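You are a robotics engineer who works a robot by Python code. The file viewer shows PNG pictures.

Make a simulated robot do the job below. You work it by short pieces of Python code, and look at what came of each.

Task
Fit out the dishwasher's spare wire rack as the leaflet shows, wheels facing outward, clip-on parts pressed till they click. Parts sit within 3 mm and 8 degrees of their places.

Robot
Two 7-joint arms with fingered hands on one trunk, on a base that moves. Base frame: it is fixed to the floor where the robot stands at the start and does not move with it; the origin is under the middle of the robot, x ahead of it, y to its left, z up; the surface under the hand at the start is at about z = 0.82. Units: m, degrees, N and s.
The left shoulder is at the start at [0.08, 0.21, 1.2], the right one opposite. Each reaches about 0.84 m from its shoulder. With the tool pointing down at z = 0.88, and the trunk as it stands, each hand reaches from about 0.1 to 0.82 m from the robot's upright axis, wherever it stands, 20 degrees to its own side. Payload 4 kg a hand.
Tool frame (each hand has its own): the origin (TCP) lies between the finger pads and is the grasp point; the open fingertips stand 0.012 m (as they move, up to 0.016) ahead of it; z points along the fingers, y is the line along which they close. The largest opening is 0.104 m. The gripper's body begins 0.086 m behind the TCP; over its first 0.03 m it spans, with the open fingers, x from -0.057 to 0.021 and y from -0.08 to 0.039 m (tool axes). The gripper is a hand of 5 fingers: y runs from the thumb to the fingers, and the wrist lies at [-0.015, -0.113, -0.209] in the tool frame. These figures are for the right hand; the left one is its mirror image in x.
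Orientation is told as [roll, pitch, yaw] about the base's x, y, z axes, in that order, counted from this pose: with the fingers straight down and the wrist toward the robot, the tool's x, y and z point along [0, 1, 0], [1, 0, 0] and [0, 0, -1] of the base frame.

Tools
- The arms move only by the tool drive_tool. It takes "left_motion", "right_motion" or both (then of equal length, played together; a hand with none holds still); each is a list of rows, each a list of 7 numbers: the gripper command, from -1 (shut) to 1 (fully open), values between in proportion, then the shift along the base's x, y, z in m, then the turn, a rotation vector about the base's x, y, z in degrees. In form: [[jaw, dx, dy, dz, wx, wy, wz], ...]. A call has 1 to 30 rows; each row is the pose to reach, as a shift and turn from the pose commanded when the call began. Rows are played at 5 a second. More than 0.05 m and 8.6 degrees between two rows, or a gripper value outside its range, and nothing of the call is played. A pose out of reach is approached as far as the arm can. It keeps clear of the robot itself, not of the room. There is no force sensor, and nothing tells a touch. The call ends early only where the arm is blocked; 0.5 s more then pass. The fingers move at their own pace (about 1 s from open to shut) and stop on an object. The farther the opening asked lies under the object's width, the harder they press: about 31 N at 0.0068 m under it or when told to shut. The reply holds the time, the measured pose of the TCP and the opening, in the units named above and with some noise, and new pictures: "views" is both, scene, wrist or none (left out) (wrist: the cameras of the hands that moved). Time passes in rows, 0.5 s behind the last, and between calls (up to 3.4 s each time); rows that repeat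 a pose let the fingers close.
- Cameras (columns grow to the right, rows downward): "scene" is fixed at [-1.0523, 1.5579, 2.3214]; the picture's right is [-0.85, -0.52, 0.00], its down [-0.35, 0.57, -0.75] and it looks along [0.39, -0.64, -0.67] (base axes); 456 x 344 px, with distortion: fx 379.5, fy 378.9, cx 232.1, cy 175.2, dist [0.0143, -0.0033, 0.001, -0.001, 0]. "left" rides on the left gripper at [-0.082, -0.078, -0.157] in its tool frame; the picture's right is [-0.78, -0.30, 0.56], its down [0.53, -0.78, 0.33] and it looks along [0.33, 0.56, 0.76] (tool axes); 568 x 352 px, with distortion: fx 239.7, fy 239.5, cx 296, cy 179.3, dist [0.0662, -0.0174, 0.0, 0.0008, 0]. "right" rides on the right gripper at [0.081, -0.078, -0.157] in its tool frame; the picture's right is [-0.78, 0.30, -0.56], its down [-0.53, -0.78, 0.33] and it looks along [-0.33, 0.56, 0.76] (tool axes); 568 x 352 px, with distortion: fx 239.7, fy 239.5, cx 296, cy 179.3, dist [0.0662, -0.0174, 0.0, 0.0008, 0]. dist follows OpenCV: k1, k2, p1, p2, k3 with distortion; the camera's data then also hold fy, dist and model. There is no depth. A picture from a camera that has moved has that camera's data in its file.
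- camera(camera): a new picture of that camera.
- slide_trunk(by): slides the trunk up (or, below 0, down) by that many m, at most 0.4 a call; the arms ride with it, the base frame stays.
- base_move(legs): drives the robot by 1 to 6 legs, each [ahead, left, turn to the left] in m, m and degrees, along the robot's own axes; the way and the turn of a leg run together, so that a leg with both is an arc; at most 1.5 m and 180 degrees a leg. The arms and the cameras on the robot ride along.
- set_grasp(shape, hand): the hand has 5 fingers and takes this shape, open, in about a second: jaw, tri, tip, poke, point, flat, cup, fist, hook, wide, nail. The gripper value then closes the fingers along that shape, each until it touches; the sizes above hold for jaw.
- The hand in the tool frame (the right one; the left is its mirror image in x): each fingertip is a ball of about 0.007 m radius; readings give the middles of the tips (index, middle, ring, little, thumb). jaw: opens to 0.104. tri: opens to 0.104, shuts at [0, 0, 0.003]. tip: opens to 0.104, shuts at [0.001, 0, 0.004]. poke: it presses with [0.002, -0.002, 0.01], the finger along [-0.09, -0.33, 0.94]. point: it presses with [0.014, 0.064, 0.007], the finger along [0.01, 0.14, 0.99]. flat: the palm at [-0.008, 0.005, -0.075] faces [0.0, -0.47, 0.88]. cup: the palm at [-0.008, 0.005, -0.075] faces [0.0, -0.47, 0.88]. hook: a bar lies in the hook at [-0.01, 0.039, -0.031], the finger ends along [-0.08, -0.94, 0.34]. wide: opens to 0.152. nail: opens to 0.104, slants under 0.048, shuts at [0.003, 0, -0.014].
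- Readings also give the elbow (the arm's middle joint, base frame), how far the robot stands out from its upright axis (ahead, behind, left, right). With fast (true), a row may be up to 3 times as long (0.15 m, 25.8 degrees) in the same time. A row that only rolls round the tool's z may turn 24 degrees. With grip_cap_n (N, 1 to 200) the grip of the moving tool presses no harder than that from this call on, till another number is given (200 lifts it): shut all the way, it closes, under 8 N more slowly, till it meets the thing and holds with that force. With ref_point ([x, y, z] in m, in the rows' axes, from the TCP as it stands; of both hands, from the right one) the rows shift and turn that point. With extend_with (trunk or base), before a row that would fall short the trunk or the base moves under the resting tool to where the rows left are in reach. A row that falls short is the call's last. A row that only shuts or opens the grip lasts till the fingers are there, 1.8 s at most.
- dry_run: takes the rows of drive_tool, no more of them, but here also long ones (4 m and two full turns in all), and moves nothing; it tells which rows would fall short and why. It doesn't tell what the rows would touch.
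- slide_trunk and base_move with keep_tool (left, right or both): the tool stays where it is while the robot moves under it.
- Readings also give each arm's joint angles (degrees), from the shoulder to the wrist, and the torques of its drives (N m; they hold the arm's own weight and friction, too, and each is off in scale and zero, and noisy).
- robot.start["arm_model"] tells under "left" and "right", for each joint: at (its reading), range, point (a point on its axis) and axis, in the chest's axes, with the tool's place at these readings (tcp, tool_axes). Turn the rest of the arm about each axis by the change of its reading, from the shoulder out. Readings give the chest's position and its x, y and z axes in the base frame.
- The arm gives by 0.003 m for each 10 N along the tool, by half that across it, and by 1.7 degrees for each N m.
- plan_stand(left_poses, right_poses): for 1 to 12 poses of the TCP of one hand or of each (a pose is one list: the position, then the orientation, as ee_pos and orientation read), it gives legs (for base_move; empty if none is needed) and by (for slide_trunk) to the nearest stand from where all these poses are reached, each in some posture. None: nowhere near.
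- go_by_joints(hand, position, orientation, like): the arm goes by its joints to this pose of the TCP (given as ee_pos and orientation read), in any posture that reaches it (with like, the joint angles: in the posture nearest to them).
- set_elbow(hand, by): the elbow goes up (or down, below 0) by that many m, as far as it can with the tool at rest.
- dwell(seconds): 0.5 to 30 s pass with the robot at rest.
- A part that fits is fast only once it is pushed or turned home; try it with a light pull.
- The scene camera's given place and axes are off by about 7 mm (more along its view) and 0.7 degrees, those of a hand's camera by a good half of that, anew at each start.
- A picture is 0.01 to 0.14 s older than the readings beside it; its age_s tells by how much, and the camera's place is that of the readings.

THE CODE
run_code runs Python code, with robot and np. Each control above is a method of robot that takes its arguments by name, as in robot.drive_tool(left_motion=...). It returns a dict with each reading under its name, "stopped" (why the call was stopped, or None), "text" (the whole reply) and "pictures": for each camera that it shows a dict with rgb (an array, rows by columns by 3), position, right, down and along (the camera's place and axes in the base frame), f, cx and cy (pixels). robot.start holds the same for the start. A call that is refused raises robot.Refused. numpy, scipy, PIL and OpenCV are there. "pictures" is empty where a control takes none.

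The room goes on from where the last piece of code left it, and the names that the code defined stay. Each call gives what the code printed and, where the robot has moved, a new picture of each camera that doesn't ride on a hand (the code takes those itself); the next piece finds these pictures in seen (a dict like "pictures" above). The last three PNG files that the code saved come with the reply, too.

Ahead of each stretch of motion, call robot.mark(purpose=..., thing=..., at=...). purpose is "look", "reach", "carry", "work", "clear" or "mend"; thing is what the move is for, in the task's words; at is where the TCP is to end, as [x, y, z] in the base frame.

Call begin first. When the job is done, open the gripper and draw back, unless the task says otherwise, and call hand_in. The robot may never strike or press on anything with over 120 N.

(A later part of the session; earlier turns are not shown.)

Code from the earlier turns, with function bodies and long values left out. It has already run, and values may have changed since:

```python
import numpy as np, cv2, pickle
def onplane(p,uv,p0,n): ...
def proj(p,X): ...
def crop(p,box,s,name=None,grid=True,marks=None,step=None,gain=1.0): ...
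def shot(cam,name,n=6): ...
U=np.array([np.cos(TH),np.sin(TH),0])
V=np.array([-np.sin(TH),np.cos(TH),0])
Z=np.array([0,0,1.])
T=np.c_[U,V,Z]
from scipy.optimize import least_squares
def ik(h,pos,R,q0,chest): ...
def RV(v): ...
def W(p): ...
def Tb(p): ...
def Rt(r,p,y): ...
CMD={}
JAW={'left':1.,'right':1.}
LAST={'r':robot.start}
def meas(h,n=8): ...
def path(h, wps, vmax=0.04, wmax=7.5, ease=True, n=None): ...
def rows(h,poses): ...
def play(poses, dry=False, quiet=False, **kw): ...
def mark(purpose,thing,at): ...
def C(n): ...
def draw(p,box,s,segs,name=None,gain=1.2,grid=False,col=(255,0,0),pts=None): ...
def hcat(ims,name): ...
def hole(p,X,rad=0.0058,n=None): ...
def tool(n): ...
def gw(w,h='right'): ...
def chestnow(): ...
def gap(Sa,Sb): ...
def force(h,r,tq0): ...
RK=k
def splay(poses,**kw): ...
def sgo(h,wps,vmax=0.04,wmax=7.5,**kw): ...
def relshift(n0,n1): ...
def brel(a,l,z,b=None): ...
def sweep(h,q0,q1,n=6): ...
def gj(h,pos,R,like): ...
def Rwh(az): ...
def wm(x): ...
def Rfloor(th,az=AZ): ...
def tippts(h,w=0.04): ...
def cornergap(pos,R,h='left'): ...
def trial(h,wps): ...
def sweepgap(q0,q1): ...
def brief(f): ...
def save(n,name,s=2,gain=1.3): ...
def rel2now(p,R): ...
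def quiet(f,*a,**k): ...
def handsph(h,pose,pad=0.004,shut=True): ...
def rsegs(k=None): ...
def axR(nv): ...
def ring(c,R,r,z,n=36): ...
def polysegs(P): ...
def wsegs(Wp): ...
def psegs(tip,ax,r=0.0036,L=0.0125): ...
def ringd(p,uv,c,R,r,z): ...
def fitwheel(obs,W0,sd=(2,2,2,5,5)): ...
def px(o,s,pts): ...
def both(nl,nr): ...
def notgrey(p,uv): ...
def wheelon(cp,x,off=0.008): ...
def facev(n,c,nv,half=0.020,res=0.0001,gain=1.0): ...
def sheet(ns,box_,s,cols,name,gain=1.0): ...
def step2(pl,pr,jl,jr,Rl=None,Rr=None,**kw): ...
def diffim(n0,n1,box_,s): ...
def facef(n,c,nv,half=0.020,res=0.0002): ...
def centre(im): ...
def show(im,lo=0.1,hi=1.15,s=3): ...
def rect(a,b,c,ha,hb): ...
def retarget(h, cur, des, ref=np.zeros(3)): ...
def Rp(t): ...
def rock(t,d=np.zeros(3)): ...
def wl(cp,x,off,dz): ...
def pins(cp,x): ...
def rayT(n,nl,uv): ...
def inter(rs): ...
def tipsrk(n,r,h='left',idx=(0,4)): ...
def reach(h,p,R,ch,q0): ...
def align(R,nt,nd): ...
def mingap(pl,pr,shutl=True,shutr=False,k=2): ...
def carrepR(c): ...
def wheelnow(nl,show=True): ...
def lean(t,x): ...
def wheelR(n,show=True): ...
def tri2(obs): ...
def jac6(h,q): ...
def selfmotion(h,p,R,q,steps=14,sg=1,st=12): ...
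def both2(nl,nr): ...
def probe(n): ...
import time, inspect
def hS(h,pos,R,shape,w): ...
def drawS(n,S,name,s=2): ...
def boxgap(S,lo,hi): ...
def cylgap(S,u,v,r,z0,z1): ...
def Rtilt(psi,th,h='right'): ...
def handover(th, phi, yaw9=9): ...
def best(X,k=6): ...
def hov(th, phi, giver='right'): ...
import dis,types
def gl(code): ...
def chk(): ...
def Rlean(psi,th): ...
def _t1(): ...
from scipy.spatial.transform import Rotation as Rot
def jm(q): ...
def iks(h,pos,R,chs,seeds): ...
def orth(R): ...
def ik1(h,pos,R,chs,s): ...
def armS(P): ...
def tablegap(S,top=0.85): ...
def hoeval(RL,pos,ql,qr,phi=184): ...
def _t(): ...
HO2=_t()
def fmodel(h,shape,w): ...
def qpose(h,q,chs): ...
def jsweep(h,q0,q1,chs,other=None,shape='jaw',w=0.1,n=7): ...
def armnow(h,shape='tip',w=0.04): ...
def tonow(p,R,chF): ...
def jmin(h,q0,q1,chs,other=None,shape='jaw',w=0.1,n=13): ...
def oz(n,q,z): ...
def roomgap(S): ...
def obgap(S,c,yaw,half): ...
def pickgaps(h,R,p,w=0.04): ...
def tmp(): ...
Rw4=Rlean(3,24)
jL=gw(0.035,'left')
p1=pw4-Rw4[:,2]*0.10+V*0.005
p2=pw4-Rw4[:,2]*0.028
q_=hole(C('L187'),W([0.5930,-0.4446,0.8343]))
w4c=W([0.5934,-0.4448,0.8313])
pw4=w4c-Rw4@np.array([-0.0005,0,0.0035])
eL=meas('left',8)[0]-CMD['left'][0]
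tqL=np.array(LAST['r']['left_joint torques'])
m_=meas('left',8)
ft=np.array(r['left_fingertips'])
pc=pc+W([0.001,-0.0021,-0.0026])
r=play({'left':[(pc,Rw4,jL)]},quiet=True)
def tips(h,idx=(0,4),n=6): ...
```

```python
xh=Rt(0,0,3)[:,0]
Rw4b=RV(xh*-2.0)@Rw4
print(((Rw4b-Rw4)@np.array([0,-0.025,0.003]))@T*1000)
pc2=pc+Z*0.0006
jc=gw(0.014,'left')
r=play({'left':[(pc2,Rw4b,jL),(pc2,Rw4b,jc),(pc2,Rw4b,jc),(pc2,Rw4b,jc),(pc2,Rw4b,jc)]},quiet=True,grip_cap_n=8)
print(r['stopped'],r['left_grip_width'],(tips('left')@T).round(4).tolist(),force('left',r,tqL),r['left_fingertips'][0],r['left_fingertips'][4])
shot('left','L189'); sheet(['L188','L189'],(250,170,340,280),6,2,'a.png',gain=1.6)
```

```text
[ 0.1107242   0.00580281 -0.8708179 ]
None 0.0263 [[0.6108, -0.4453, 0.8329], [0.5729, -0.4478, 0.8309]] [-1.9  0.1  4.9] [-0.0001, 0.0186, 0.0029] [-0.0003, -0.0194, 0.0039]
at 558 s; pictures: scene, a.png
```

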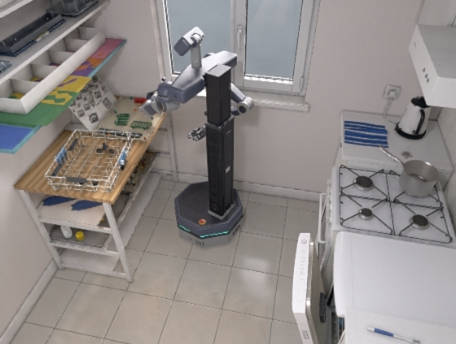

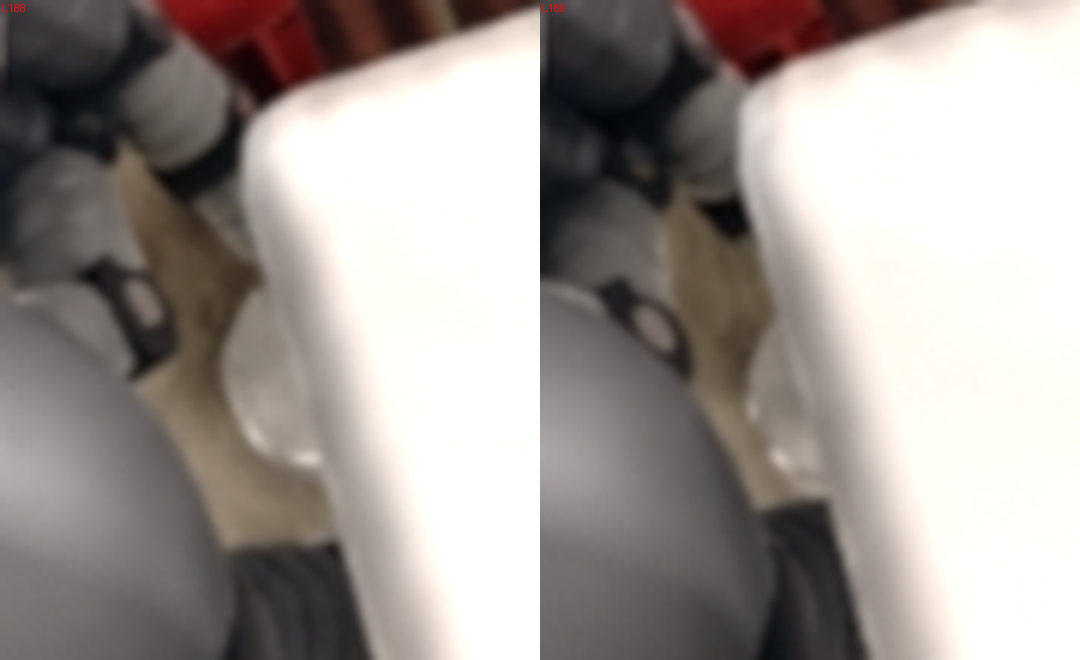

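```python
mark('carry','last wheel, to the other hand',pc2-Rw4b[:,2]*0.06+V*0.02)
zz=Rw4b[:,2]
ps=[pc2+Z*0.004,pc2+Z*0.004-zz*0.008,pc2+Z*0.004-zz*0.022+V*0.002,pc2+Z*0.004-zz*0.042+V*0.008,pc2+Z*0.004-zz*0.06+V*0.02]
r=splay({'left':[(p_,Rw4b,jc) for p_ in ps]})
print(r['left_fingertips'][0],r['left_fingertips'][4])
shot('left','L190'); crop(C('L190'),(260,190,340,270),10,'a.png',gain=1.3)
brief(fitwheel); brief(wheelR)
```

```text
t 559.6 stopped None base [0.1271, -0.032, -0.7] chest [0.1278, -0.0337, 1.2023]
  left uvz [ 0.5903 -0.4007  0.8913] ori [-24.2  -2.    2.9] err [ 0.5 -1.3  1.1] [-0.2 -0.  -0.1] w 0.0245 elb [ 0.479 -0.006  1.031] 
    q [-9.4, 56.8, -68.1, 69.0, 9.9, -76.8, 103.7] tq [-2.29, 16.08, 4.03, 2.72, -0.89, 0.12, 0.01]
[-0.0001, 0.0198, 0.004] [0.0002, -0.0204, 0.0028]
fitwheel : W0 build_tu <code object pose at 0x7f make_fun set_func =>pose; obs pose sd build_tu <code object f at 0x7fde3 make_fun set_func =>f; least_squares f np zeros|self 5 call1 'soft_l1' None 1.0 '3-point' ('loss', 'diff_step', 'x_ call6 =>s; print s x round|self 2 call1 s fun None -5 binary_s 0.35 * round|self 1 call1 call2 pose s x call1 RET

wheelR : tool n call1 unpack_s =>tp, tR; tp, tR relR 0 [] @ + tR relR 1 [] @ build_tu =>Wp, Wp; 0 [] Wp 1 [] None None build_sl 2 build_tu [] 0.005 * - ptip - =>d; show to_bool pop_jump print 'wheel' rkinv Wp 0 [] call1 1000.0 * round|self 1 call1 RR call0 T Wp 1 [] None None build_sl 2 build_tu [] @ round|self 3 call1 'far hole - pin tip' RR call0 T d @ 1000.0 * round|self 1 call1 call5 Wp, d build_tu RET
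at 560 s; pictures: scene, a.png
```

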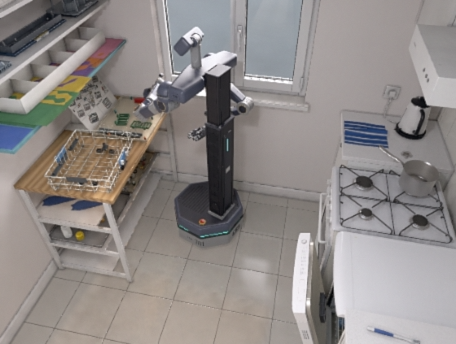

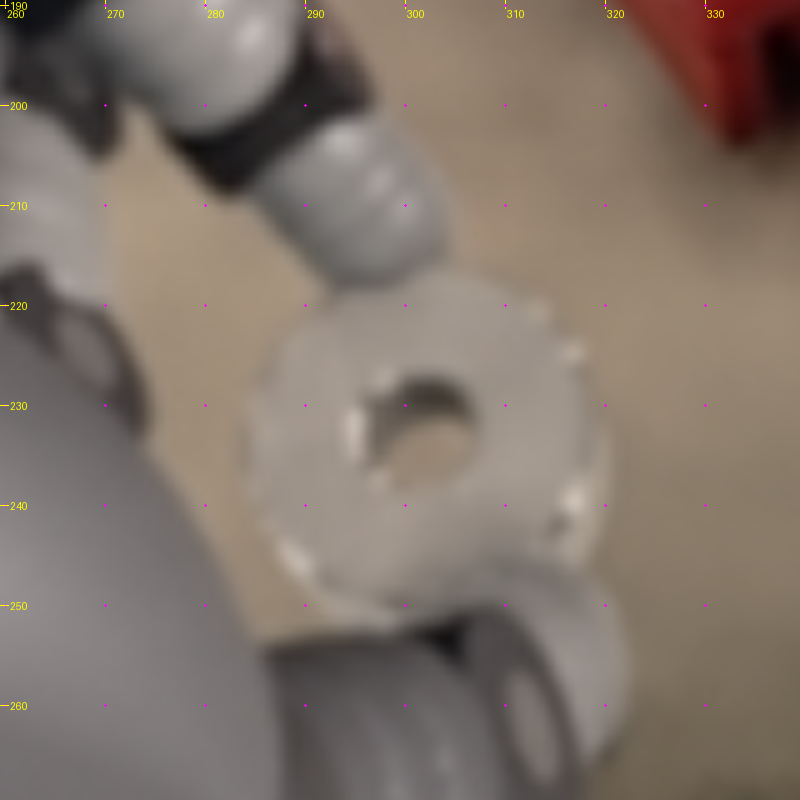

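```python
def wdraw(n,Wp,box_,s=10,name='a.png'):
    return draw(C(n),box_,s,wsegs(Wp),name)
brief(wsegs); brief(axR)
tp,tR=tool('L189'); nL=tR.T@Z; cL=tR.T@(W([0.5934,-0.4448,0.8295])-tp); print(nL,cL*1000)
tp,tR=tool('L190'); X=np.ravel(onplane(C('L190'),(301.0,232.6),tp+tR@(cL+nL*0.005),tR@nL)); cL=tR.T@(X-tp)-nL*0.005; print(cL*1000)
```

```text
wsegs : build_li =>s; ((0.01385, 0.005), (0.013 get_iter for_iter unpack_s =>r_, z; s polysegs ring Wp 0 [] Wp 1 [] r_, z call4 call1 += =>s; jump_bac s RET

axR : np array|self nv float call2 =>nv, nv; np linalg norm|self nv call1 /= =>nv; abs nv 1 [] call1 0.9 bool(<) pop_jump np cross|self build_li (0, 1, 0) list_ext nv call2 jump_for np cross|self build_li (1, 0, 0) list_ext nv call2 =>x, x; np linalg norm|self x call1 /= =>x; np c_ x np cross|self nv, x call2 nv build_tu [] RET

[-0.41190444  0.03130705 -0.91068908] [2.33017072 1.17940142 4.90256928]
[ 1.79512706 -1.00669901  5.06941712]
at 560 s; pictures: none, as the robot has not moved
```

```python
tp,tR=tool('L190'); wdraw('L190',(tp+tR@cL,axR(tR@nL)),(270,200,335,265),10,'a.png')
def takerpose(cw,n,yL,phi=188,out=0.0025):
    # world (or any frame): right-hand jaw pose on a wheel held by the left
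    y=yL-n*(yL@n); y/=np.linalg.norm(y)
    z=RV(-n*phi)@y; x=-n; R=np.c_[x,np.cross(z,x),z]; R=RV(z*9)@R
    return cw+n*out-R@np.array([0.003,0,0.003]),R
ph,Rh=takerpose(cL,nL,np.array([0,1.,0]))
print((Rh@np.array([6,38,0]))@nL, np.abs(Rh-hov(-24,188,'left')[1]).max())
for phi in (176,182,188,194,200):
    a_,b_=takerpose(cL,nL,np.array([0,1.,0]),phi); G_=hS('left',np.zeros(3),np.eye(3),'tip',0.026)
    print(phi,[gap(G_,hS('right',a_,b_,'jaw',w_)) for w_ in (0.022,0.042)])
def ik2(h,pos,R,chs,q0):
    q,e,P=ik(h,pos,R,np.array(q0,float),chs); return q,e,P
t0=time.time(); print(ik2('left',W([0.63,-0.15,1.1]),HO2[0][0],chestnow(),HO2[0][2])[:2],time.time()-t0)
```

```text
0.01837962795794464 0.030910938822865303
176 [(np.float64(0.005), 33, 3), (np.float64(0.004), 33, 3)]
182 [(np.float64(0.006), 33, 3), (np.float64(0.004), 33, 2)]
188 [(np.float64(0.007), 23, 3), (np.float64(0.005), 33, 2)]
194 [(np.float64(0.007), 23, 3), (np.float64(0.007), 33, 1)]
200 [(np.float64(0.006), 0, 10), (np.float64(0.008), 33, 1)]
(array([-25.68740595,  12.1926902 ,  41.71674337,  87.24937112, 108.51727984, -71.7138749 ,  83.52692656]), np.float64(0.000328201013864109)) 0.12131428718566895
at 560 s; pictures: a.png
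```

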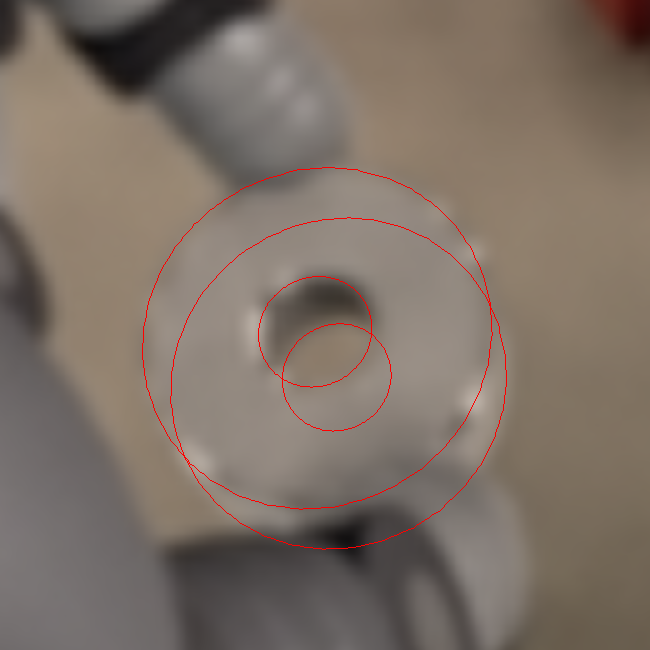

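```python
ph,Rh=takerpose(cL,nL,np.array([0,1.,0]),193)
chs=chestnow(); qLn=np.array(LAST['r']['left_joint angles']); qRn=np.array(LAST['r']['right_joint angles'])
RH=HO2[1][0]; 
def tmp():
  for RH,pos in ((HO2[0][0],[0.63,-0.15,1.10]),(HO2[1][0],[0.62,-0.16,1.10]),(HO2[1][0],[0.60,-0.17,1.11])):
    p=W(pos)
    for sd in ([-26,18,40,83,105,-70,83],[14,18,-3,88,102,-72,94],[35,25,-25,88,102,-80,100]):
        ql,e,PL=ik2('left',p,RH,chs,sd)
        print(ql.round(0),round(e,4),'el',Tb(PL[3]).round(2),'wr',Tb(PL[5]).round(2),jmin('left',qLn,ql,chs,armnow('right','jaw',0.1),'tip',0.026))
    SL=np.r_[hS('left',p,RH,'tip',.026),armS(PL)]
    Rr=RH@Rh; pr=p+RH@ph
    print(' right z',(T.T@Rr[:,2]).round(2),'n',(T.T@RH@nL).round(2))
    for d in (0,0.05,0.1):
        qr,e,PR=ik2('right',pr-Rr[:,2]*d,Rr,chs,[-25,46,30,38,107,-87,-14]); SR=np.r_[hS('right',pr-Rr[:,2]*d,Rr,'jaw',.044),armS(PR)]
        print('  R',d,qr.round(0),round(e,4),'el',Tb(PR[3]).round(2),'wr',Tb(PR[5]).round(2),round(tablegap(SR),3),{k:round(float(v),3) for k,v in roomgap(SR).items()},gap(SL,SR)[0])
tmp()
```

```text
[-26.  12.  42.  87. 109. -72.  84.] 0.0003 el [0.28 0.05 0.91] wr [0.57 0.03 0.96] [-0.001  0.025 -0.018  0.083]
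[ 11.  10.  -1.  87. 117. -65.  81.] 0.0016 el [0.28 0.09 0.9 ] wr [0.57 0.03 0.96] [ 0.037 -0.003 -0.032  0.119]
[ 29.  10. -23.  87. 121. -62.  79.] 0.0024 el [0.29 0.11 0.9 ] wr [0.57 0.03 0.96] [ 0.037 -0.01  -0.037  0.136]
 right z [-0.45  0.84  0.3 ] n [ 0.35  0.48 -0.8 ]
  R 0 [-20.  54.  22.  29.  99. -95. -16.] 0.0019 el [ 0.34 -0.29  1.01] wr [ 0.63 -0.36  0.98] 0.08 {'wall': 0.098, 'sill': 0.067, 'shelf': 0.146} 0.006
  R 0.05 [ -10.   66.   20.    2.   96. -100.  -28.] 2.5009 el [ 0.37 -0.34  1.06] wr [ 0.65 -0.4   0.97] 0.065 {'wall': 0.056, 'sill': 0.035, 'shelf': 0.151} 0.02
  R 0.1 [ -5.  65.  20.   2.  94. -98. -26.] 23.5578 el [ 0.37 -0.36  1.06] wr [ 0.64 -0.44  0.96] 0.05 {'wall': 0.014, 'sill': 0.01, 'shelf': 0.16} 0.061
[-19.  16.  39.  91.  94. -82.  94.] 0.0014 el [0.3  0.04 0.91] wr [0.59 0.05 1.  ] [ 0.018  0.029 -0.014  0.086]
[ 15.  13.  -2.  91. 103. -73.  92.] 0.0002 el [0.3  0.09 0.91] wr [0.59 0.05 1.  ] [ 0.037  0.005 -0.022  0.127]
[ 33.  14. -24.  91. 107. -69.  91.] 0.001 el [0.31 0.12 0.91] wr [0.59 0.05 1.  ] [ 0.037 -0.008 -0.021  0.15 ]
 right z [-0.39  0.8   0.46] n [ 0.43  0.6  -0.68]
  R 0 [-25.  48.  30.  32. 108. -94. -20.] 0.0012 el [ 0.32 -0.27  0.99] wr [ 0.61 -0.34  0.94] 0.039 {'wall': 0.118, 'sill': 0.064, 'shelf': 0.155} 0.006
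  R 0.05 [ -13.   58.   27.    6.  104. -102.  -31.] 0.0133 el [ 0.35 -0.32  1.03] wr [ 0.63 -0.38  0.92] 0.016 {'wall': 0.078, 'sill': 0.031, 'shelf': 0.167} 0.02
  R 0.1 [  -7.   59.   26.    2.  101. -101.  -31.] 19.5839 el [ 0.35 -0.35  1.03] wr [ 0.61 -0.42  0.9 ] -0.007 {'wall': 0.038, 'sill': -0.006, 'shelf': 0.182} 0.061
[-23.  13.  39.  96.  94. -78.  95.] 0.0014 el [0.28 0.05 0.91] wr [0.57 0.04 1.01] [ 0.009  0.03  -0.005  0.085]
[ 14.  11.  -3.  96. 102. -70.  94.] 0.0006 el [0.29 0.09 0.9 ] wr [0.57 0.04 1.01] [ 0.037  0.006 -0.013  0.123]
[ 32.  12. -25.  96. 105. -67.  93.] 0.0011 el [0.29 0.11 0.91] wr [0.57 0.04 1.01] [ 0.037 -0.007 -0.014  0.142]
 right z [-0.39  0.8   0.46] n [ 0.43  0.6  -0.68]
  R 0 [-26.  43.  30.  43. 110. -93. -14.] 0.0003 el [ 0.3  -0.27  0.97] wr [ 0.59 -0.35  0.95] 0.049 {'wall': 0.108, 'sill': 0.052, 'shelf': 0.158} 0.006
  R 0.05 [ -17.   50.   29.   26.  106. -100.  -20.] 0.0026 el [ 0.33 -0.3   1.  ] wr [ 0.61 -0.39  0.93] 0.026 {'wall': 0.068, 'sill': 0.016, 'shelf': 0.166} 0.02
  R 0.1 [  -6.   60.   26.    2.  102. -105.  -30.] 7.4371 el [ 0.35 -0.35  1.03] wr [ 0.61 -0.43  0.91] 0.003 {'wall': 0.028, 'sill': -0.015, 'shelf': 0.179} 0.061
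at 560 s; pictures: none, as the robot has not moved
```

```python
def tmp():
  RH=HO2[1][0]; SRn=armnow('right','jaw',0.1)
  pM=W([0.56,-0.30,1.04]); RM=CMD['left'][1]
  qM,e,PM=ik2('left',pM,RM,chs,qLn); print(qM.round(0),e)
  for pos in ([0.57,-0.14,1.15],[0.55,-0.13,1.17],[0.57,-0.12,1.19]):
    p=W(pos)
    for sd in ([14,18,-3,88,102,-72,94],):
        ql,e,PL=ik2('left',p,RH,chs,sd)
        print(pos,ql.round(0),round(e,4),'el',Tb(PL[3]).round(2),'wr',Tb(PL[5]).round(2),jmin('left',qM,ql,chs,SRn,'tip',0.026),jmin('left',qLn,ql,chs,SRn,'tip',0.026))
    SL=np.r_[hS('left',p,RH,'tip',.026),armS(PL)]
    Rr=RH@Rh; pr=p+RH@ph
    for d in (0,0.05,0.1):
        qr,e,PR=ik2('right',pr-Rr[:,2]*d,Rr,chs,[-25,46,30,38,107,-87,-14]); SR=np.r_[hS('right',pr-Rr[:,2]*d,Rr,'jaw',.044),armS(PR)]
        print('  R',d,qr.round(0),round(e,4),'el',Tb(PR[3]).round(2),'wr',Tb(PR[5]).round(2),round(tablegap(SR),3),{k:round(float(v),3) for k,v in roomgap(SR).items()},gap(SL,SR)[0], jmin('right',qRn,qr,chs,SL,'jaw',0.1) if d>0.06 else '')
tmp()
```

```text
[   3.   64.  -61.  100.   20. -104.   96.] 0.0012518715236307766
[0.57, -0.14, 1.15] [ 17.   8.  -1. 108. 100. -74. 104.] 0.0013 el [0.27 0.09 0.9 ] wr [0.54 0.07 1.05] [ 0.147  0.063 -0.004  0.12 ] [0.037 0.014 0.007 0.12 ]
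  R 0 [-34.  37.  30.  61. 112. -84.  -7.] 0.002 el [ 0.27 -0.25  0.95] wr [ 0.56 -0.32  0.99] 0.077 {'wall': 0.138, 'sill': 0.093, 'shelf': 0.153} 0.006 
  R 0.05 [-27.  41.  31.  50. 111. -92.  -9.] 0.001 el [ 0.29 -0.27  0.96] wr [ 0.58 -0.36  0.97] 0.065 {'wall': 0.098, 'sill': 0.047, 'shelf': 0.153} 0.02 
  R 0.1 [-18.  47.  30.  35. 108. -99. -14.] 0.0009 el [ 0.32 -0.3   0.98] wr [ 0.6  -0.4   0.94] 0.043 {'wall': 0.058, 'sill': 0.005, 'shelf': 0.158} 0.061 [-0.011 -0.05   0.224  0.072]
[0.55, -0.13, 1.17] [ 18.   6.  -0. 114.  99. -75. 109.] 0.0018 el [0.27 0.1  0.9 ] wr [0.52 0.08 1.07] [ 0.151  0.062 -0.003  0.119] [0.037 0.018 0.006 0.119]
  R 0 [-37.  33.  30.  70. 113. -80.  -3.] 0.0026 el [ 0.25 -0.25  0.94] wr [ 0.54 -0.31  1.01] 0.09 {'wall': 0.148, 'sill': 0.111, 'shelf': 0.161} 0.006 
  R 0.05 [-30.  37.  31.  60. 112. -88.  -5.] 0.0018 el [ 0.27 -0.26  0.95] wr [ 0.56 -0.35  0.99] 0.075 {'wall': 0.108, 'sill': 0.065, 'shelf': 0.155} 0.02 
  R 0.1 [-23.  42.  31.  48. 110. -95.  -8.] 0.0007 el [ 0.29 -0.28  0.97] wr [ 0.58 -0.39  0.96] 0.063 {'wall': 0.068, 'sill': 0.019, 'shelf': 0.155} 0.061 [-0.006 -0.039  0.223  0.072]
[0.57, -0.12, 1.19] [ 20.  13.   0. 111. 100. -76. 114.] 0.0019 el [0.3  0.1  0.91] wr [0.54 0.09 1.09] [ 0.128  0.062 -0.005  0.128] [0.037 0.023 0.004 0.128]
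  R 0 [-37.  38.  29.  66. 111. -79.  -3.] 0.0025 el [ 0.27 -0.24  0.96] wr [ 0.56 -0.3   1.03] 0.102 {'wall': 0.158, 'sill': 0.131, 'shelf': 0.135} 0.006 
  R 0.05 [-30.  41.  30.  57. 111. -86.  -5.] 0.0016 el [ 0.29 -0.26  0.97] wr [ 0.58 -0.34  1.01] 0.09 {'wall': 0.118, 'sill': 0.085, 'shelf': 0.128} 0.02 
  R 0.1 [-23.  46.  30.  45. 109. -93.  -8.] 0.0005 el [ 0.31 -0.28  0.98] wr [ 0.6  -0.38  0.98] 0.082 {'wall': 0.078, 'sill': 0.041, 'shelf': 0.127} 0.061 [-0.001 -0.031  0.219  0.072]
at 560 s; pictures: none, as the robot has not moved
```

```python
def rackgap(S): return obgap(S,(RK['u'],RK['v'],0.877),RK['yaw'],(0.2,0.222,0.058))
def jmin(h,q0,q1,chs,other=None,shape='jaw',w=0.1,n=13):
    o=[]
    for t in np.linspace(0,1,n):
        q=np.array(q0)+(np.array(q1)-np.array(q0))*t; p,R,P=qpose(h,q,chs); S=np.r_[hS(h,p,R,shape,w),armS(P)]
        o.append((min(roomgap(S).values()),tablegap(S),rackgap(S),9 if other is None else gap(S,other)[0]))
    return np.min(o,0).round(3)
def cpath(h,poses,q0,chs=None,other=None,shape='jaw',w=0.04,k=2):
    chs=chs or chestnow(); q=np.array(q0,float); o=[]
    for i in list(range(0,len(poses),k))+[len(poses)-1]:
        p,R=poses[i][:2]; q,e,P=ik2(h,p,R,chs,q); S=np.r_[hS(h,p,R,shape,w),armS(P)]
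        o.append((min(roomgap(S).values()),tablegap(S),rackgap(S),9 if other is None else gap(S,other)[0],jm(q),-e))
    print('room,table,rack,other,jm,-e',np.min(o,0).round(3),q.round(0)); return q
RH=HO2[1][0]; pH=W([0.555,-0.115,1.165])
def tmp():
  SRn=armnow('right','jaw',0.1)
  for pM in ([0.56,-0.30,1.04],[0.55,-0.33,1.02],[0.53,-0.33,1.06]):
    qM,e,PM=ik2('left',W(pM),CMD['left'][1],chs,qLn)
    for sd in ([14,18,-3,88,102,-72,94],[-10,18,25,88,102,-72,94]):
        ql,e,PL=ik2('left',pH,RH,chs,sd); print(pM,ql.round(0),jmin('left',qM,ql,chs,SRn,'tip',0.026),jmin('left',qLn,ql,chs,SRn,'tip',0.026))
  return ql
qH=tmp(); jsweep('left',qLn,qH,chs,None,'tip',0.026)
```

```text
[0.56, -0.3, 1.04] [ 20.   7.   1. 112. 101. -78. 109.] [0.146 0.062 0.025 0.119] [0.037 0.017 0.038 0.119]
[0.56, -0.3, 1.04] [ -5.   8.  28. 112.  99. -81. 109.] [0.142 0.066 0.035 0.103] [0.029 0.028 0.052 0.103]
[0.55, -0.33, 1.02] [ 20.   7.   1. 112. 101. -78. 109.] [0.126 0.062 0.028 0.119] [0.037 0.017 0.038 0.119]
[0.55, -0.33, 1.02] [ -5.   8.  28. 112.  99. -81. 109.] [0.124 0.067 0.042 0.103] [0.029 0.028 0.052 0.103]
[0.53, -0.33, 1.06] [ 20.   7.   1. 112. 101. -78. 109.] [0.139 0.063 0.03  0.119] [0.037 0.017 0.038 0.119]
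[0.53, -0.33, 1.06] [ -5.   8.  28. 112.  99. -81. 109.] [0.139 0.069 0.05  0.103] [0.029 0.028 0.052 0.103]
0.0 [ 0.59 -0.4   0.89] el [ 0.48 -0.01  1.03] wr [ 0.46 -0.31  1.07] room 0.037 table 0.034 rack 0.076 
0.17 [ 0.52 -0.41  0.9 ] el [0.45 0.   1.  ] wr [ 0.48 -0.28  1.1 ] room 0.029 table 0.035 rack 0.041 
0.33 [ 0.49 -0.4   0.95] el [0.42 0.02 0.96] wr [ 0.51 -0.23  1.11] room 0.033 table 0.073 rack 0.027 
0.5 [ 0.49 -0.37  1.02] el [0.38 0.04 0.94] wr [ 0.54 -0.16  1.11] room 0.09 table 0.071 rack 0.043 
0.67 [ 0.52 -0.31  1.08] el [0.35 0.05 0.92] wr [ 0.55 -0.08  1.1 ] room 0.165 table 0.081 rack 0.046 
0.83 [ 0.55 -0.22  1.13] el [0.31 0.06 0.91] wr [0.55 0.01 1.08] room 0.166 table 0.091 rack 0.032 
1.0 [ 0.55 -0.11  1.17] el [0.27 0.08 0.9 ] wr [0.52 0.1  1.07] room 0.183 table 0.102 rack 0.033
at 560 s; pictures: none, as the robot has not moved
```

```python
mark('carry','last wheel, to the other hand',pH)
r=sgo('left',[(W([0.56,-0.33,1.01]),CMD['left'][1],jc)],0.04,quiet=True); print(r['stopped'])
r=gj('left',pH,RH,qH)
shot('left','L191'); sheet(['L190','L191'],(270,200,335,265),8,2,'a.png')
```

```text
None
Traceback (most recent call last):
  File "code346", line 3, in <module>
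    r=gj('left',pH,RH,qH)
  File "code178", line 2, in gj
    r=robot.go_by_joints(hand=h,position=[float(x) for x in pos],orientation=[float(x) for x in R2ori(R)],like=[float(x) for x in like]);sync((h,));report(r,[h]);return r
Refused: it found no way there; nothing moved
at 561 s; pictures: scene
```

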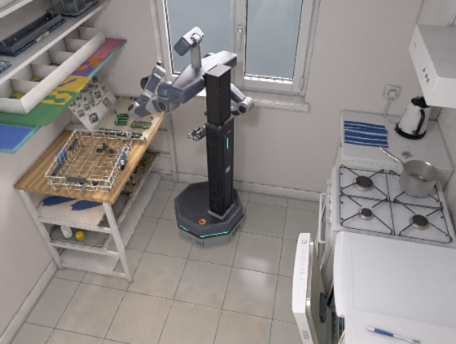

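```python
print(LAST['r']['left_joint angles'])
qLn=np.array(LAST['r']['left_joint angles']); chs=chestnow()
def jrows(h,q0,q1,jaw,n=24,chs=None):
    chs=chs or chestnow(); return [qpose(h,np.array(q0)+(np.array(q1)-np.array(q0))*t,chs)[:2]+(jaw,) for t in np.linspace(0,1,n+1)[1:]]
def dry(poses):
    return robot.dry_run(**{h+'_motion':rows(h,p) for h,p in poses.items()})['text']
pl=path('left',[(pH,RH,jc)],0.04,7.5); print(len(pl)); print(dry({'left':pl})[:900])
cpath('left',pl,qLn,other=armnow('right','jaw',0.1),shape='tip',w=0.026)
```

```text
[-1.4, 62.3, -62.3, 93.3, 16.5, -99.3, 97.5]
19
every row is in reach
left fingertips at the last pose, as now bent (base frame): [[0.572, 0.061, 1.159], [0.544, 0.107, 1.121], [0.527, 0.105, 1.115], [0.515, 0.103, 1.11], [0.555, 0.087, 1.181]]
room,table,rack,other,jm,-e [ 0.126  0.063  0.021  0.129 16.761 -0.001] [ 36.   7. -16. 112. 102. -76. 108.]
at 561 s; pictures: scene
```

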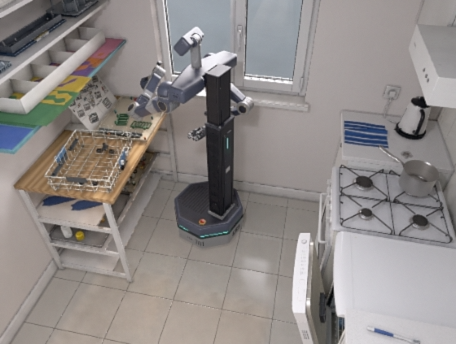

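```python
from scipy.spatial.transform import Slerp
def slerp(Ra,Rb,t): return Slerp([0,1],Rot.from_matrix([Ra,Rb]))(t).as_matrix()
p0_,R0_=CMD['left']
ts=np.linspace(0,1,21)[1:]; ts=0.5*ts+0.5*(3*ts**2-2*ts**3)
pl=[(p0_+(pH-p0_)*t+(Z*0.035-U*0.03)*np.sin(np.pi*t),slerp(R0_,RH,t),jc) for t in np.interp(np.linspace(0,1,25)[1:],np.linspace(0,1,21),np.r_[0,ts])]
cpath('left',pl,qLn,other=armnow('right','jaw',0.1),shape='tip',w=0.026)
r=splay({'left':pl})
shot('left','L191'); sheet(['L190','L191'],(270,200,335,265),8,2,'a.png')
```

```text
room,table,rack,other,jm,-e [ 0.138  0.062  0.02   0.126 16.037 -0.001] [ 31.   7. -11. 112. 102. -76. 108.]
t 566.4 stopped None base [0.1271, -0.032, -0.7] chest [0.1275, -0.031, 1.202]
  left uvz [ 0.5562 -0.1145  1.168 ] ori [-169.9   36.8  -75.1] err [1.2 0.5 3. ] [0.  0.1 0.1] w 0.0276 elb [0.271 0.098 0.902] 
    q [27.9, 7.1, -7.7, 112.9, 101.5, -76.4, 109.2] tq [-2.56, 6.71, 0.46, 4.38, 1.03, 0.47, 0.0]
at 566 s; pictures: scene, a.png
```

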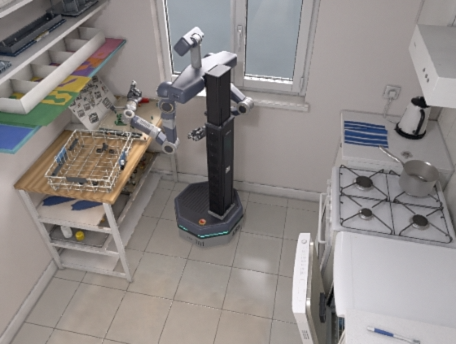

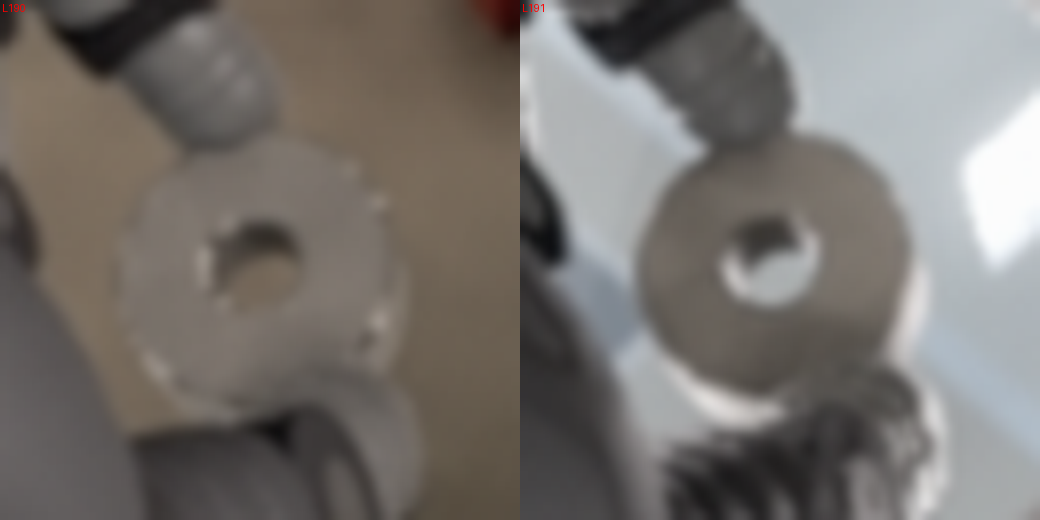

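```python
mL=meas('left',8); Wc=mL[0]+mL[1]@cL; Wn=mL[1]@nL
pT,RT=takerpose(Wc,Wn,mL[1][:,1],193)
jR=gw(0.044)
wp1=W([0.30,-0.17,1.08]); wp2=pT-RT[:,2]*0.09-U*0.06; wp3=pT-RT[:,2]*0.055
Rn=CMD['right'][1]
JAW['right']=1
pr=path('right',[(wp1,slerp(Rn,RT,0.5),gw(0.07)),(wp2,RT,jR),(wp3,RT,jR)],0.045)
print(len(pr),Tb(wp2),Tb(wp3)); print(dry({'right':pr})[:300])
cpath('right',pr,LAST['r']['right_joint angles'],other=armnow('left','tip',0.026),shape='jaw',w=0.06,k=1)
```

```text
14 [ 0.53125089 -0.18704668  1.12329636] [ 0.57780397 -0.15905823  1.13944651]
every row is in reach
right fingertips at the last pose, as now bent (base frame): [[0.614, 0.051, 1.159], [0.616, 0.062, 1.147], [0.63, 0.021, 1.091], [0.634, 0.025, 1.079], [0.577, 0.034, 1.129]]
room,table,rack,other,jm,-e [ 0.038  0.056  0.263  0.024 15.923 -0.001] [-17.  35.   3.  57. 128. -80. -12.]
at 566 s; pictures: scene
```

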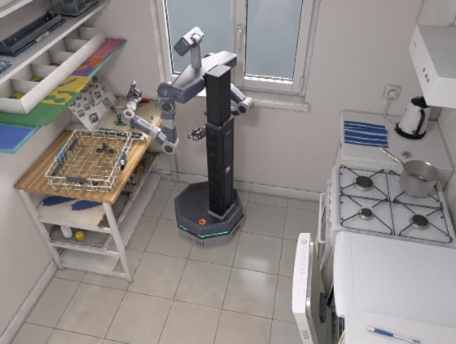

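```python
mark('reach','last wheel in the left hand',pT)
r=robot.set_grasp(shape='jaw',hand='right'); LAST['r']=r; JAW['right']=1
r=splay({'right':pr})
shot('right','R174'); shot('left','L192'); print(r['right_fingertips'])
save('R174','a.png'); save('L192','b.png')
```

```text
t 570.9 stopped None base [0.1271, -0.032, -0.7] chest [0.1281, -0.0318, 1.2022]
  right uvz [ 0.5795 -0.1598  1.1406] ori [121.5 -27.2  10.2] err [ 1.7 -0.7  1.2] [0.2 0.  0.2] w 0.0443 elb [ 0.264 -0.309  0.945] 
    q [-15.4, 35.0, 0.2, 58.3, 130.3, -79.0, -11.9] tq [0.6, 12.95, -0.21, 4.31, 0.85, -0.18, 0.08]
[[0.0052, 0.0278, 0.004], [-0.0118, 0.0298, 0.004], [-0.0265, 0.0296, 0.0003], [-0.0435, 0.0319, -0.0116], [0.0005, -0.0292, 0.0028]]
at 571 s; pictures: scene, a.png, b.png
```

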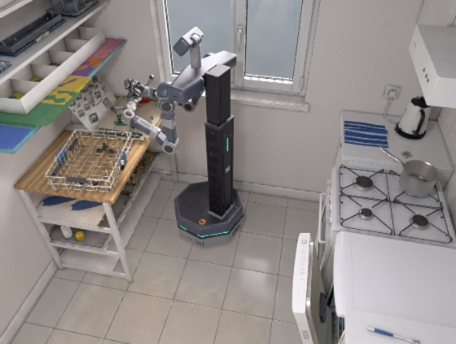

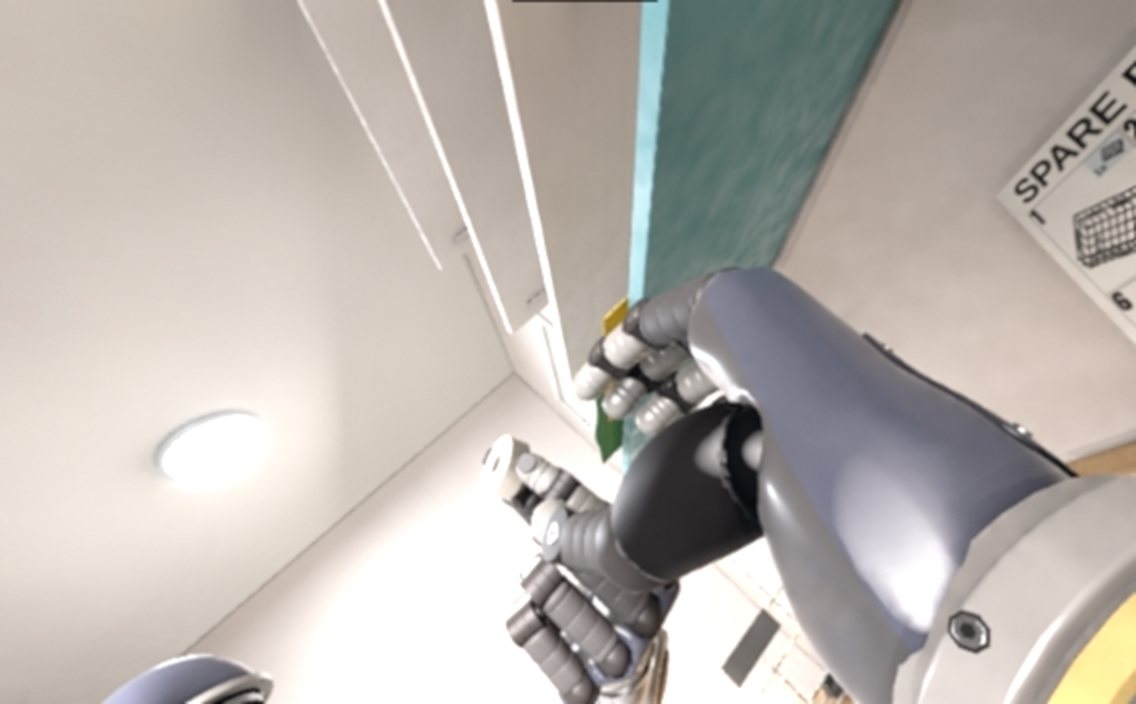

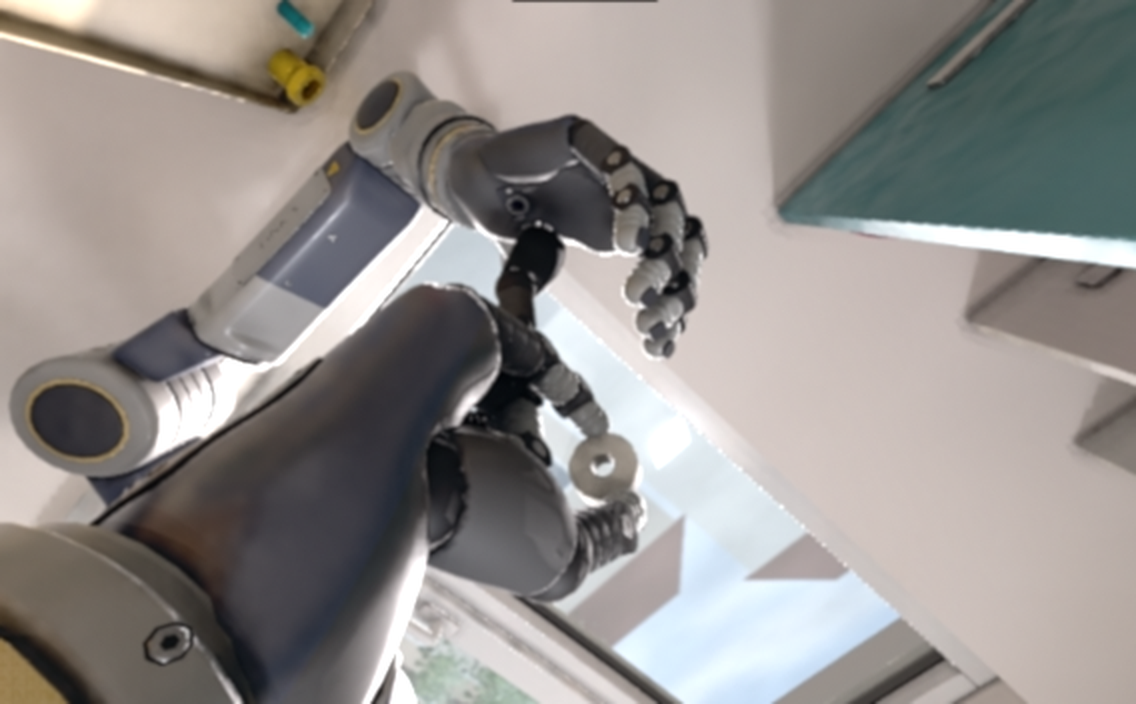

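```python
tp,tR=tool('L192'); Wp=(tp+tR@cL,axR(tR@nL))
a_=wdraw('R174',Wp,(232,208,282,258),12,None); b_=wdraw('L192',Wp,(277,208,327,258),12,None)
c_=crop(C('R174'),(232,208,282,258),12,None,gain=0.9)
hcat([a_,c_,b_],'a.png')
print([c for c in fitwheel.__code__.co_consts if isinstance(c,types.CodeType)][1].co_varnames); brief(ringd)
```

```text
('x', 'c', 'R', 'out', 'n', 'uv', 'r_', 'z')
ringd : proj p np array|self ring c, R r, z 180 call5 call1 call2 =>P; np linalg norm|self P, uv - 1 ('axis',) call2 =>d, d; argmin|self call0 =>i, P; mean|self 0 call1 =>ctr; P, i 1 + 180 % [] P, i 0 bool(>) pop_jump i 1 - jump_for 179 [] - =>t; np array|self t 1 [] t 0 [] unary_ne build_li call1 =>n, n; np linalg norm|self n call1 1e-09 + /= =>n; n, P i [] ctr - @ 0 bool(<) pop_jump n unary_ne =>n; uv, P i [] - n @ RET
at 571 s; pictures: a.png
```

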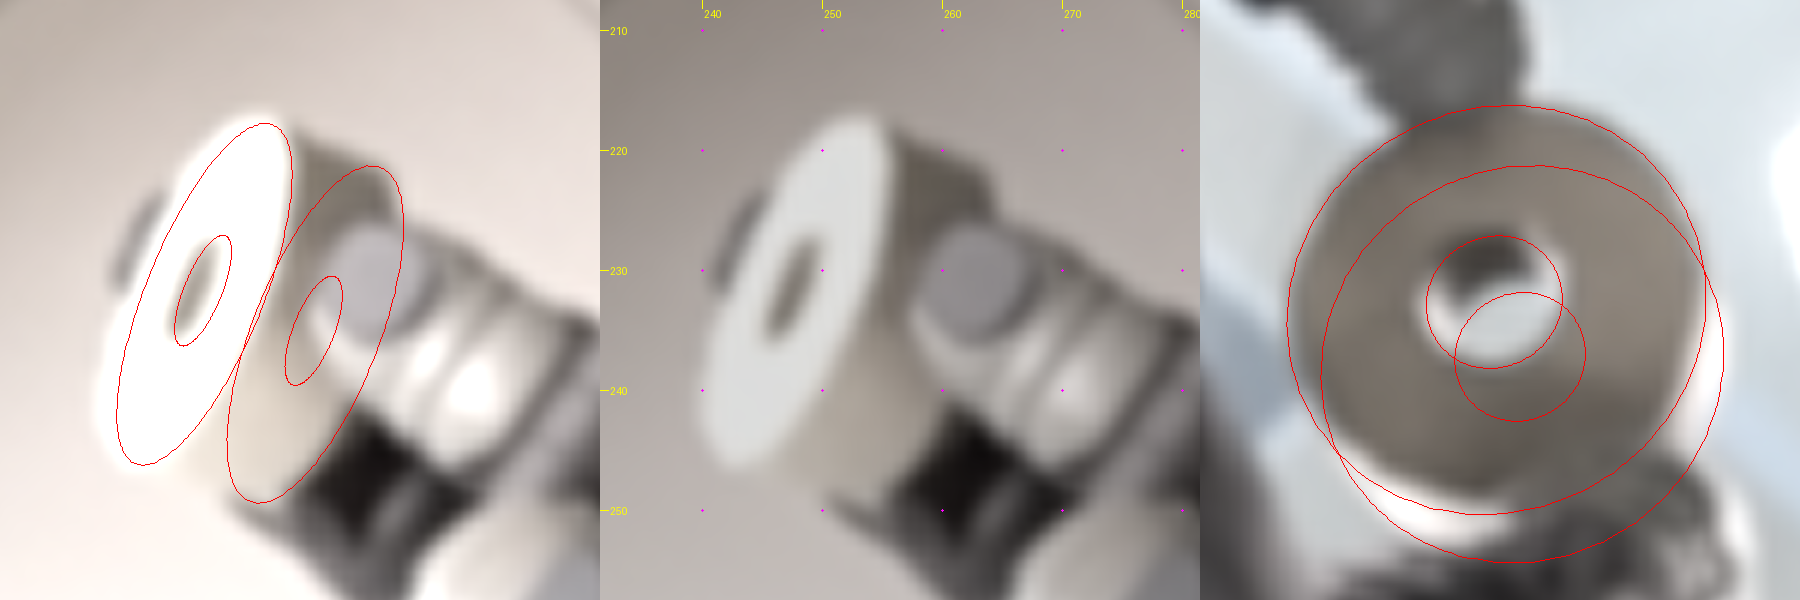

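```python
def fitpts(obs,c0,n0):
    # obs: (name, uv, axial offset)
    fn=lambda x: np.r_[np.concatenate([np.ravel(proj(C(n),c0+x/1000+n0*z))-np.array(uv) for n,uv,z in obs]),x*0.05]
    s=least_squares(fn,np.zeros(3)); print('shift',s.x.round(2),s.fun[:-3].round(2)); return c0+s.x/1000
Wn=Wp[1][:,2]; Wc=fitpts([('R174',(247.5,231.4),-0.005),('L192',(300.7,231.8),0.005)],Wp[0],Wn)
cL=tR.T@(Wc-tp); print(cL*1000)
def takerpose(cw,n,yL,phi=188,out=0.0025):
    y=yL-n*(yL@n); y/=np.linalg.norm(y)
    z=RV(-n*phi)@y; x=-n; R=np.c_[x,np.cross(z,x),z]; R=RV(z*7.5)@R
    return cw+n*out-R@np.array([0.0028,0,0.0035]),R
pT,RT=takerpose(Wc,Wn,tR[:,1],193)
eR=meas('right',8)[0]-CMD['right'][0]; tqR=np.array(LAST['r']['right_joint torques']); tqL=np.array(LAST['r']['left_joint torques'])
pc=pT-eR; jR=gw(0.040)
r=splay({'right':[(pc-RT[:,2]*d,RT,jR) for d in (0.042,0.028,0.016,0.007,0.002,0.0,0.0)]},quiet=True)
shot('right','R175'); shot('left','L193')
def tipw(h,Wc,Wn,ref,idx=(0,4)):
    P=tips(h,idx,8)-Wc; y=ref-Wn*(ref@Wn); y/=np.linalg.norm(y); return (P@np.c_[Wn,np.cross(y,Wn),y]*1000).round(1)
tp,tR=tool('L193'); Wc=tp+tR@cL; Wn=tR@nL
print(r['stopped'],force('right',r,tqR),force('left',r,tqL)); print(tipw('right',Wc,Wn,RT[:,2],(0,1,4)))
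a_=wdraw('R175',(Wc,axR(Wn)),(245,170,345,290),6,None); b_=wdraw('L193',(Wc,axR(Wn)),(250,170,350,290),6,None); hcat([a_,b_],'a.png')
```

```text
shift [ 0.21 -1.91  0.14] [ 0.01 -0.02 -0.02  0.01]
[2.48317229 0.2678915  6.34289028]
None [0.1 0.3 0.6] [-0.2  0.2 -0.1]
[[  2.2 -26.1   0.8]
 [ 20.  -23.4   0.7]
 [  1.8  29.5  -0.4]]
at 572 s; pictures: scene, a.png
```

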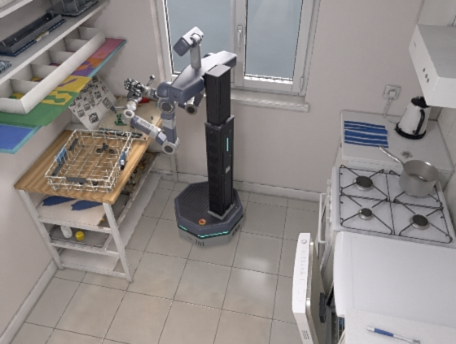

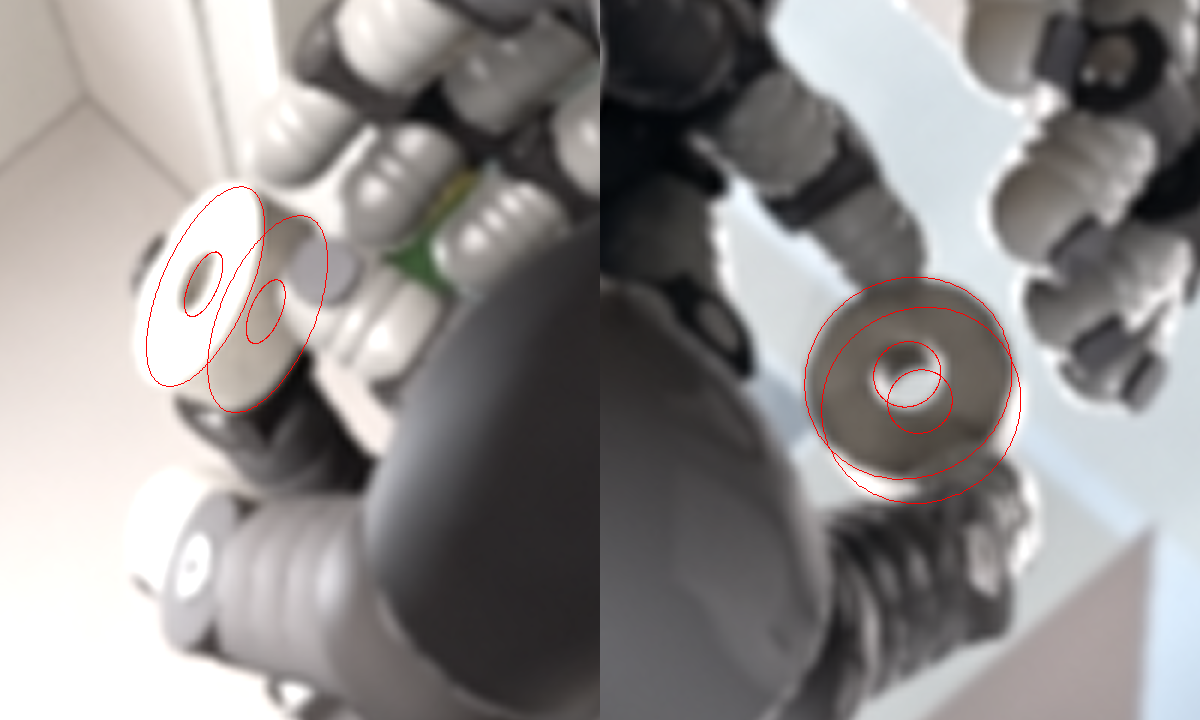

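```python
a_=crop(C('R175'),(260,195,310,245),14,None,gain=0.9,step=5); b_=draw(C('R175'),(260,195,310,245),14,wsegs((Wc,axR(Wn))),None,gain=0.9); hcat([a_,b_],'a.png')
print(proj(C('R175'),Wc-Wn*0.005),proj(C('L193'),Wc+Wn*0.005), hole(C('R175'),Wc-Wn*0.005,n=Wn))
```

```text
[278.40720705 216.84008829] [300.68059771 231.81272392] (np.float64(277.0806602594164), np.float64(216.43263994131368))
at 572 s; pictures: a.png
```

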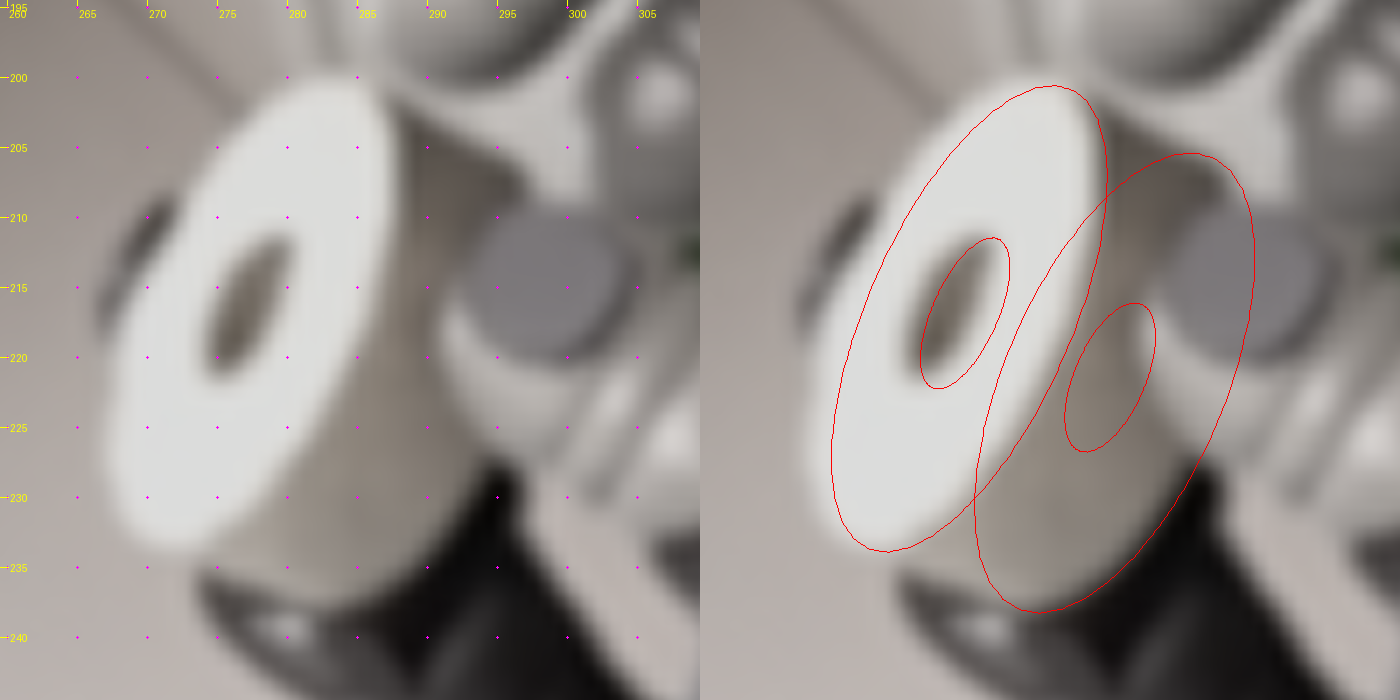

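```python
pc=pc-Wn*0.0007+RT[:,1]*0.0012
jcR=gw(0.020)
r=play({'right':[(pc,RT,jR),(pc,RT,gw(0.033))]+[(pc,RT,jcR)]*4},quiet=True,grip_cap_n=8)
shot('right','R176'); shot('left','L194')
tp,tR=tool('L194'); Wc=tp+tR@cL; Wn=tR@nL
print(r['stopped'],r['right_grip_width'],r['left_grip_width'],force('right',r,tqR),force('left',r,tqL)); print(tipw('right',Wc,Wn,RT[:,2],(0,1,4)),r['right_fingertips'])
a_=draw(C('R176'),(245,170,345,290),6,wsegs((Wc,axR(Wn))),None,gain=0.95); b_=wdraw('L194',(Wc,axR(Wn)),(250,170,350,290),6,None); hcat([a_,b_],'a.png')
```

```text
None 0.0242 0.0272 [-0.3  0.2  0.2] [ 0.   0.5 -0.1]
[[  1.8 -19.9   0.7]
 [ 18.4 -14.   -1.5]
 [  2.2  18.4  -1.9]] [[0.0062, 0.0203, 0.0046], [-0.011, 0.0167, 0.0025], [-0.0271, 0.0141, 0.0001], [-0.0433, 0.0173, -0.0118], [0.0005, -0.0176, 0.0021]]
at 574 s; pictures: scene, a.png
```

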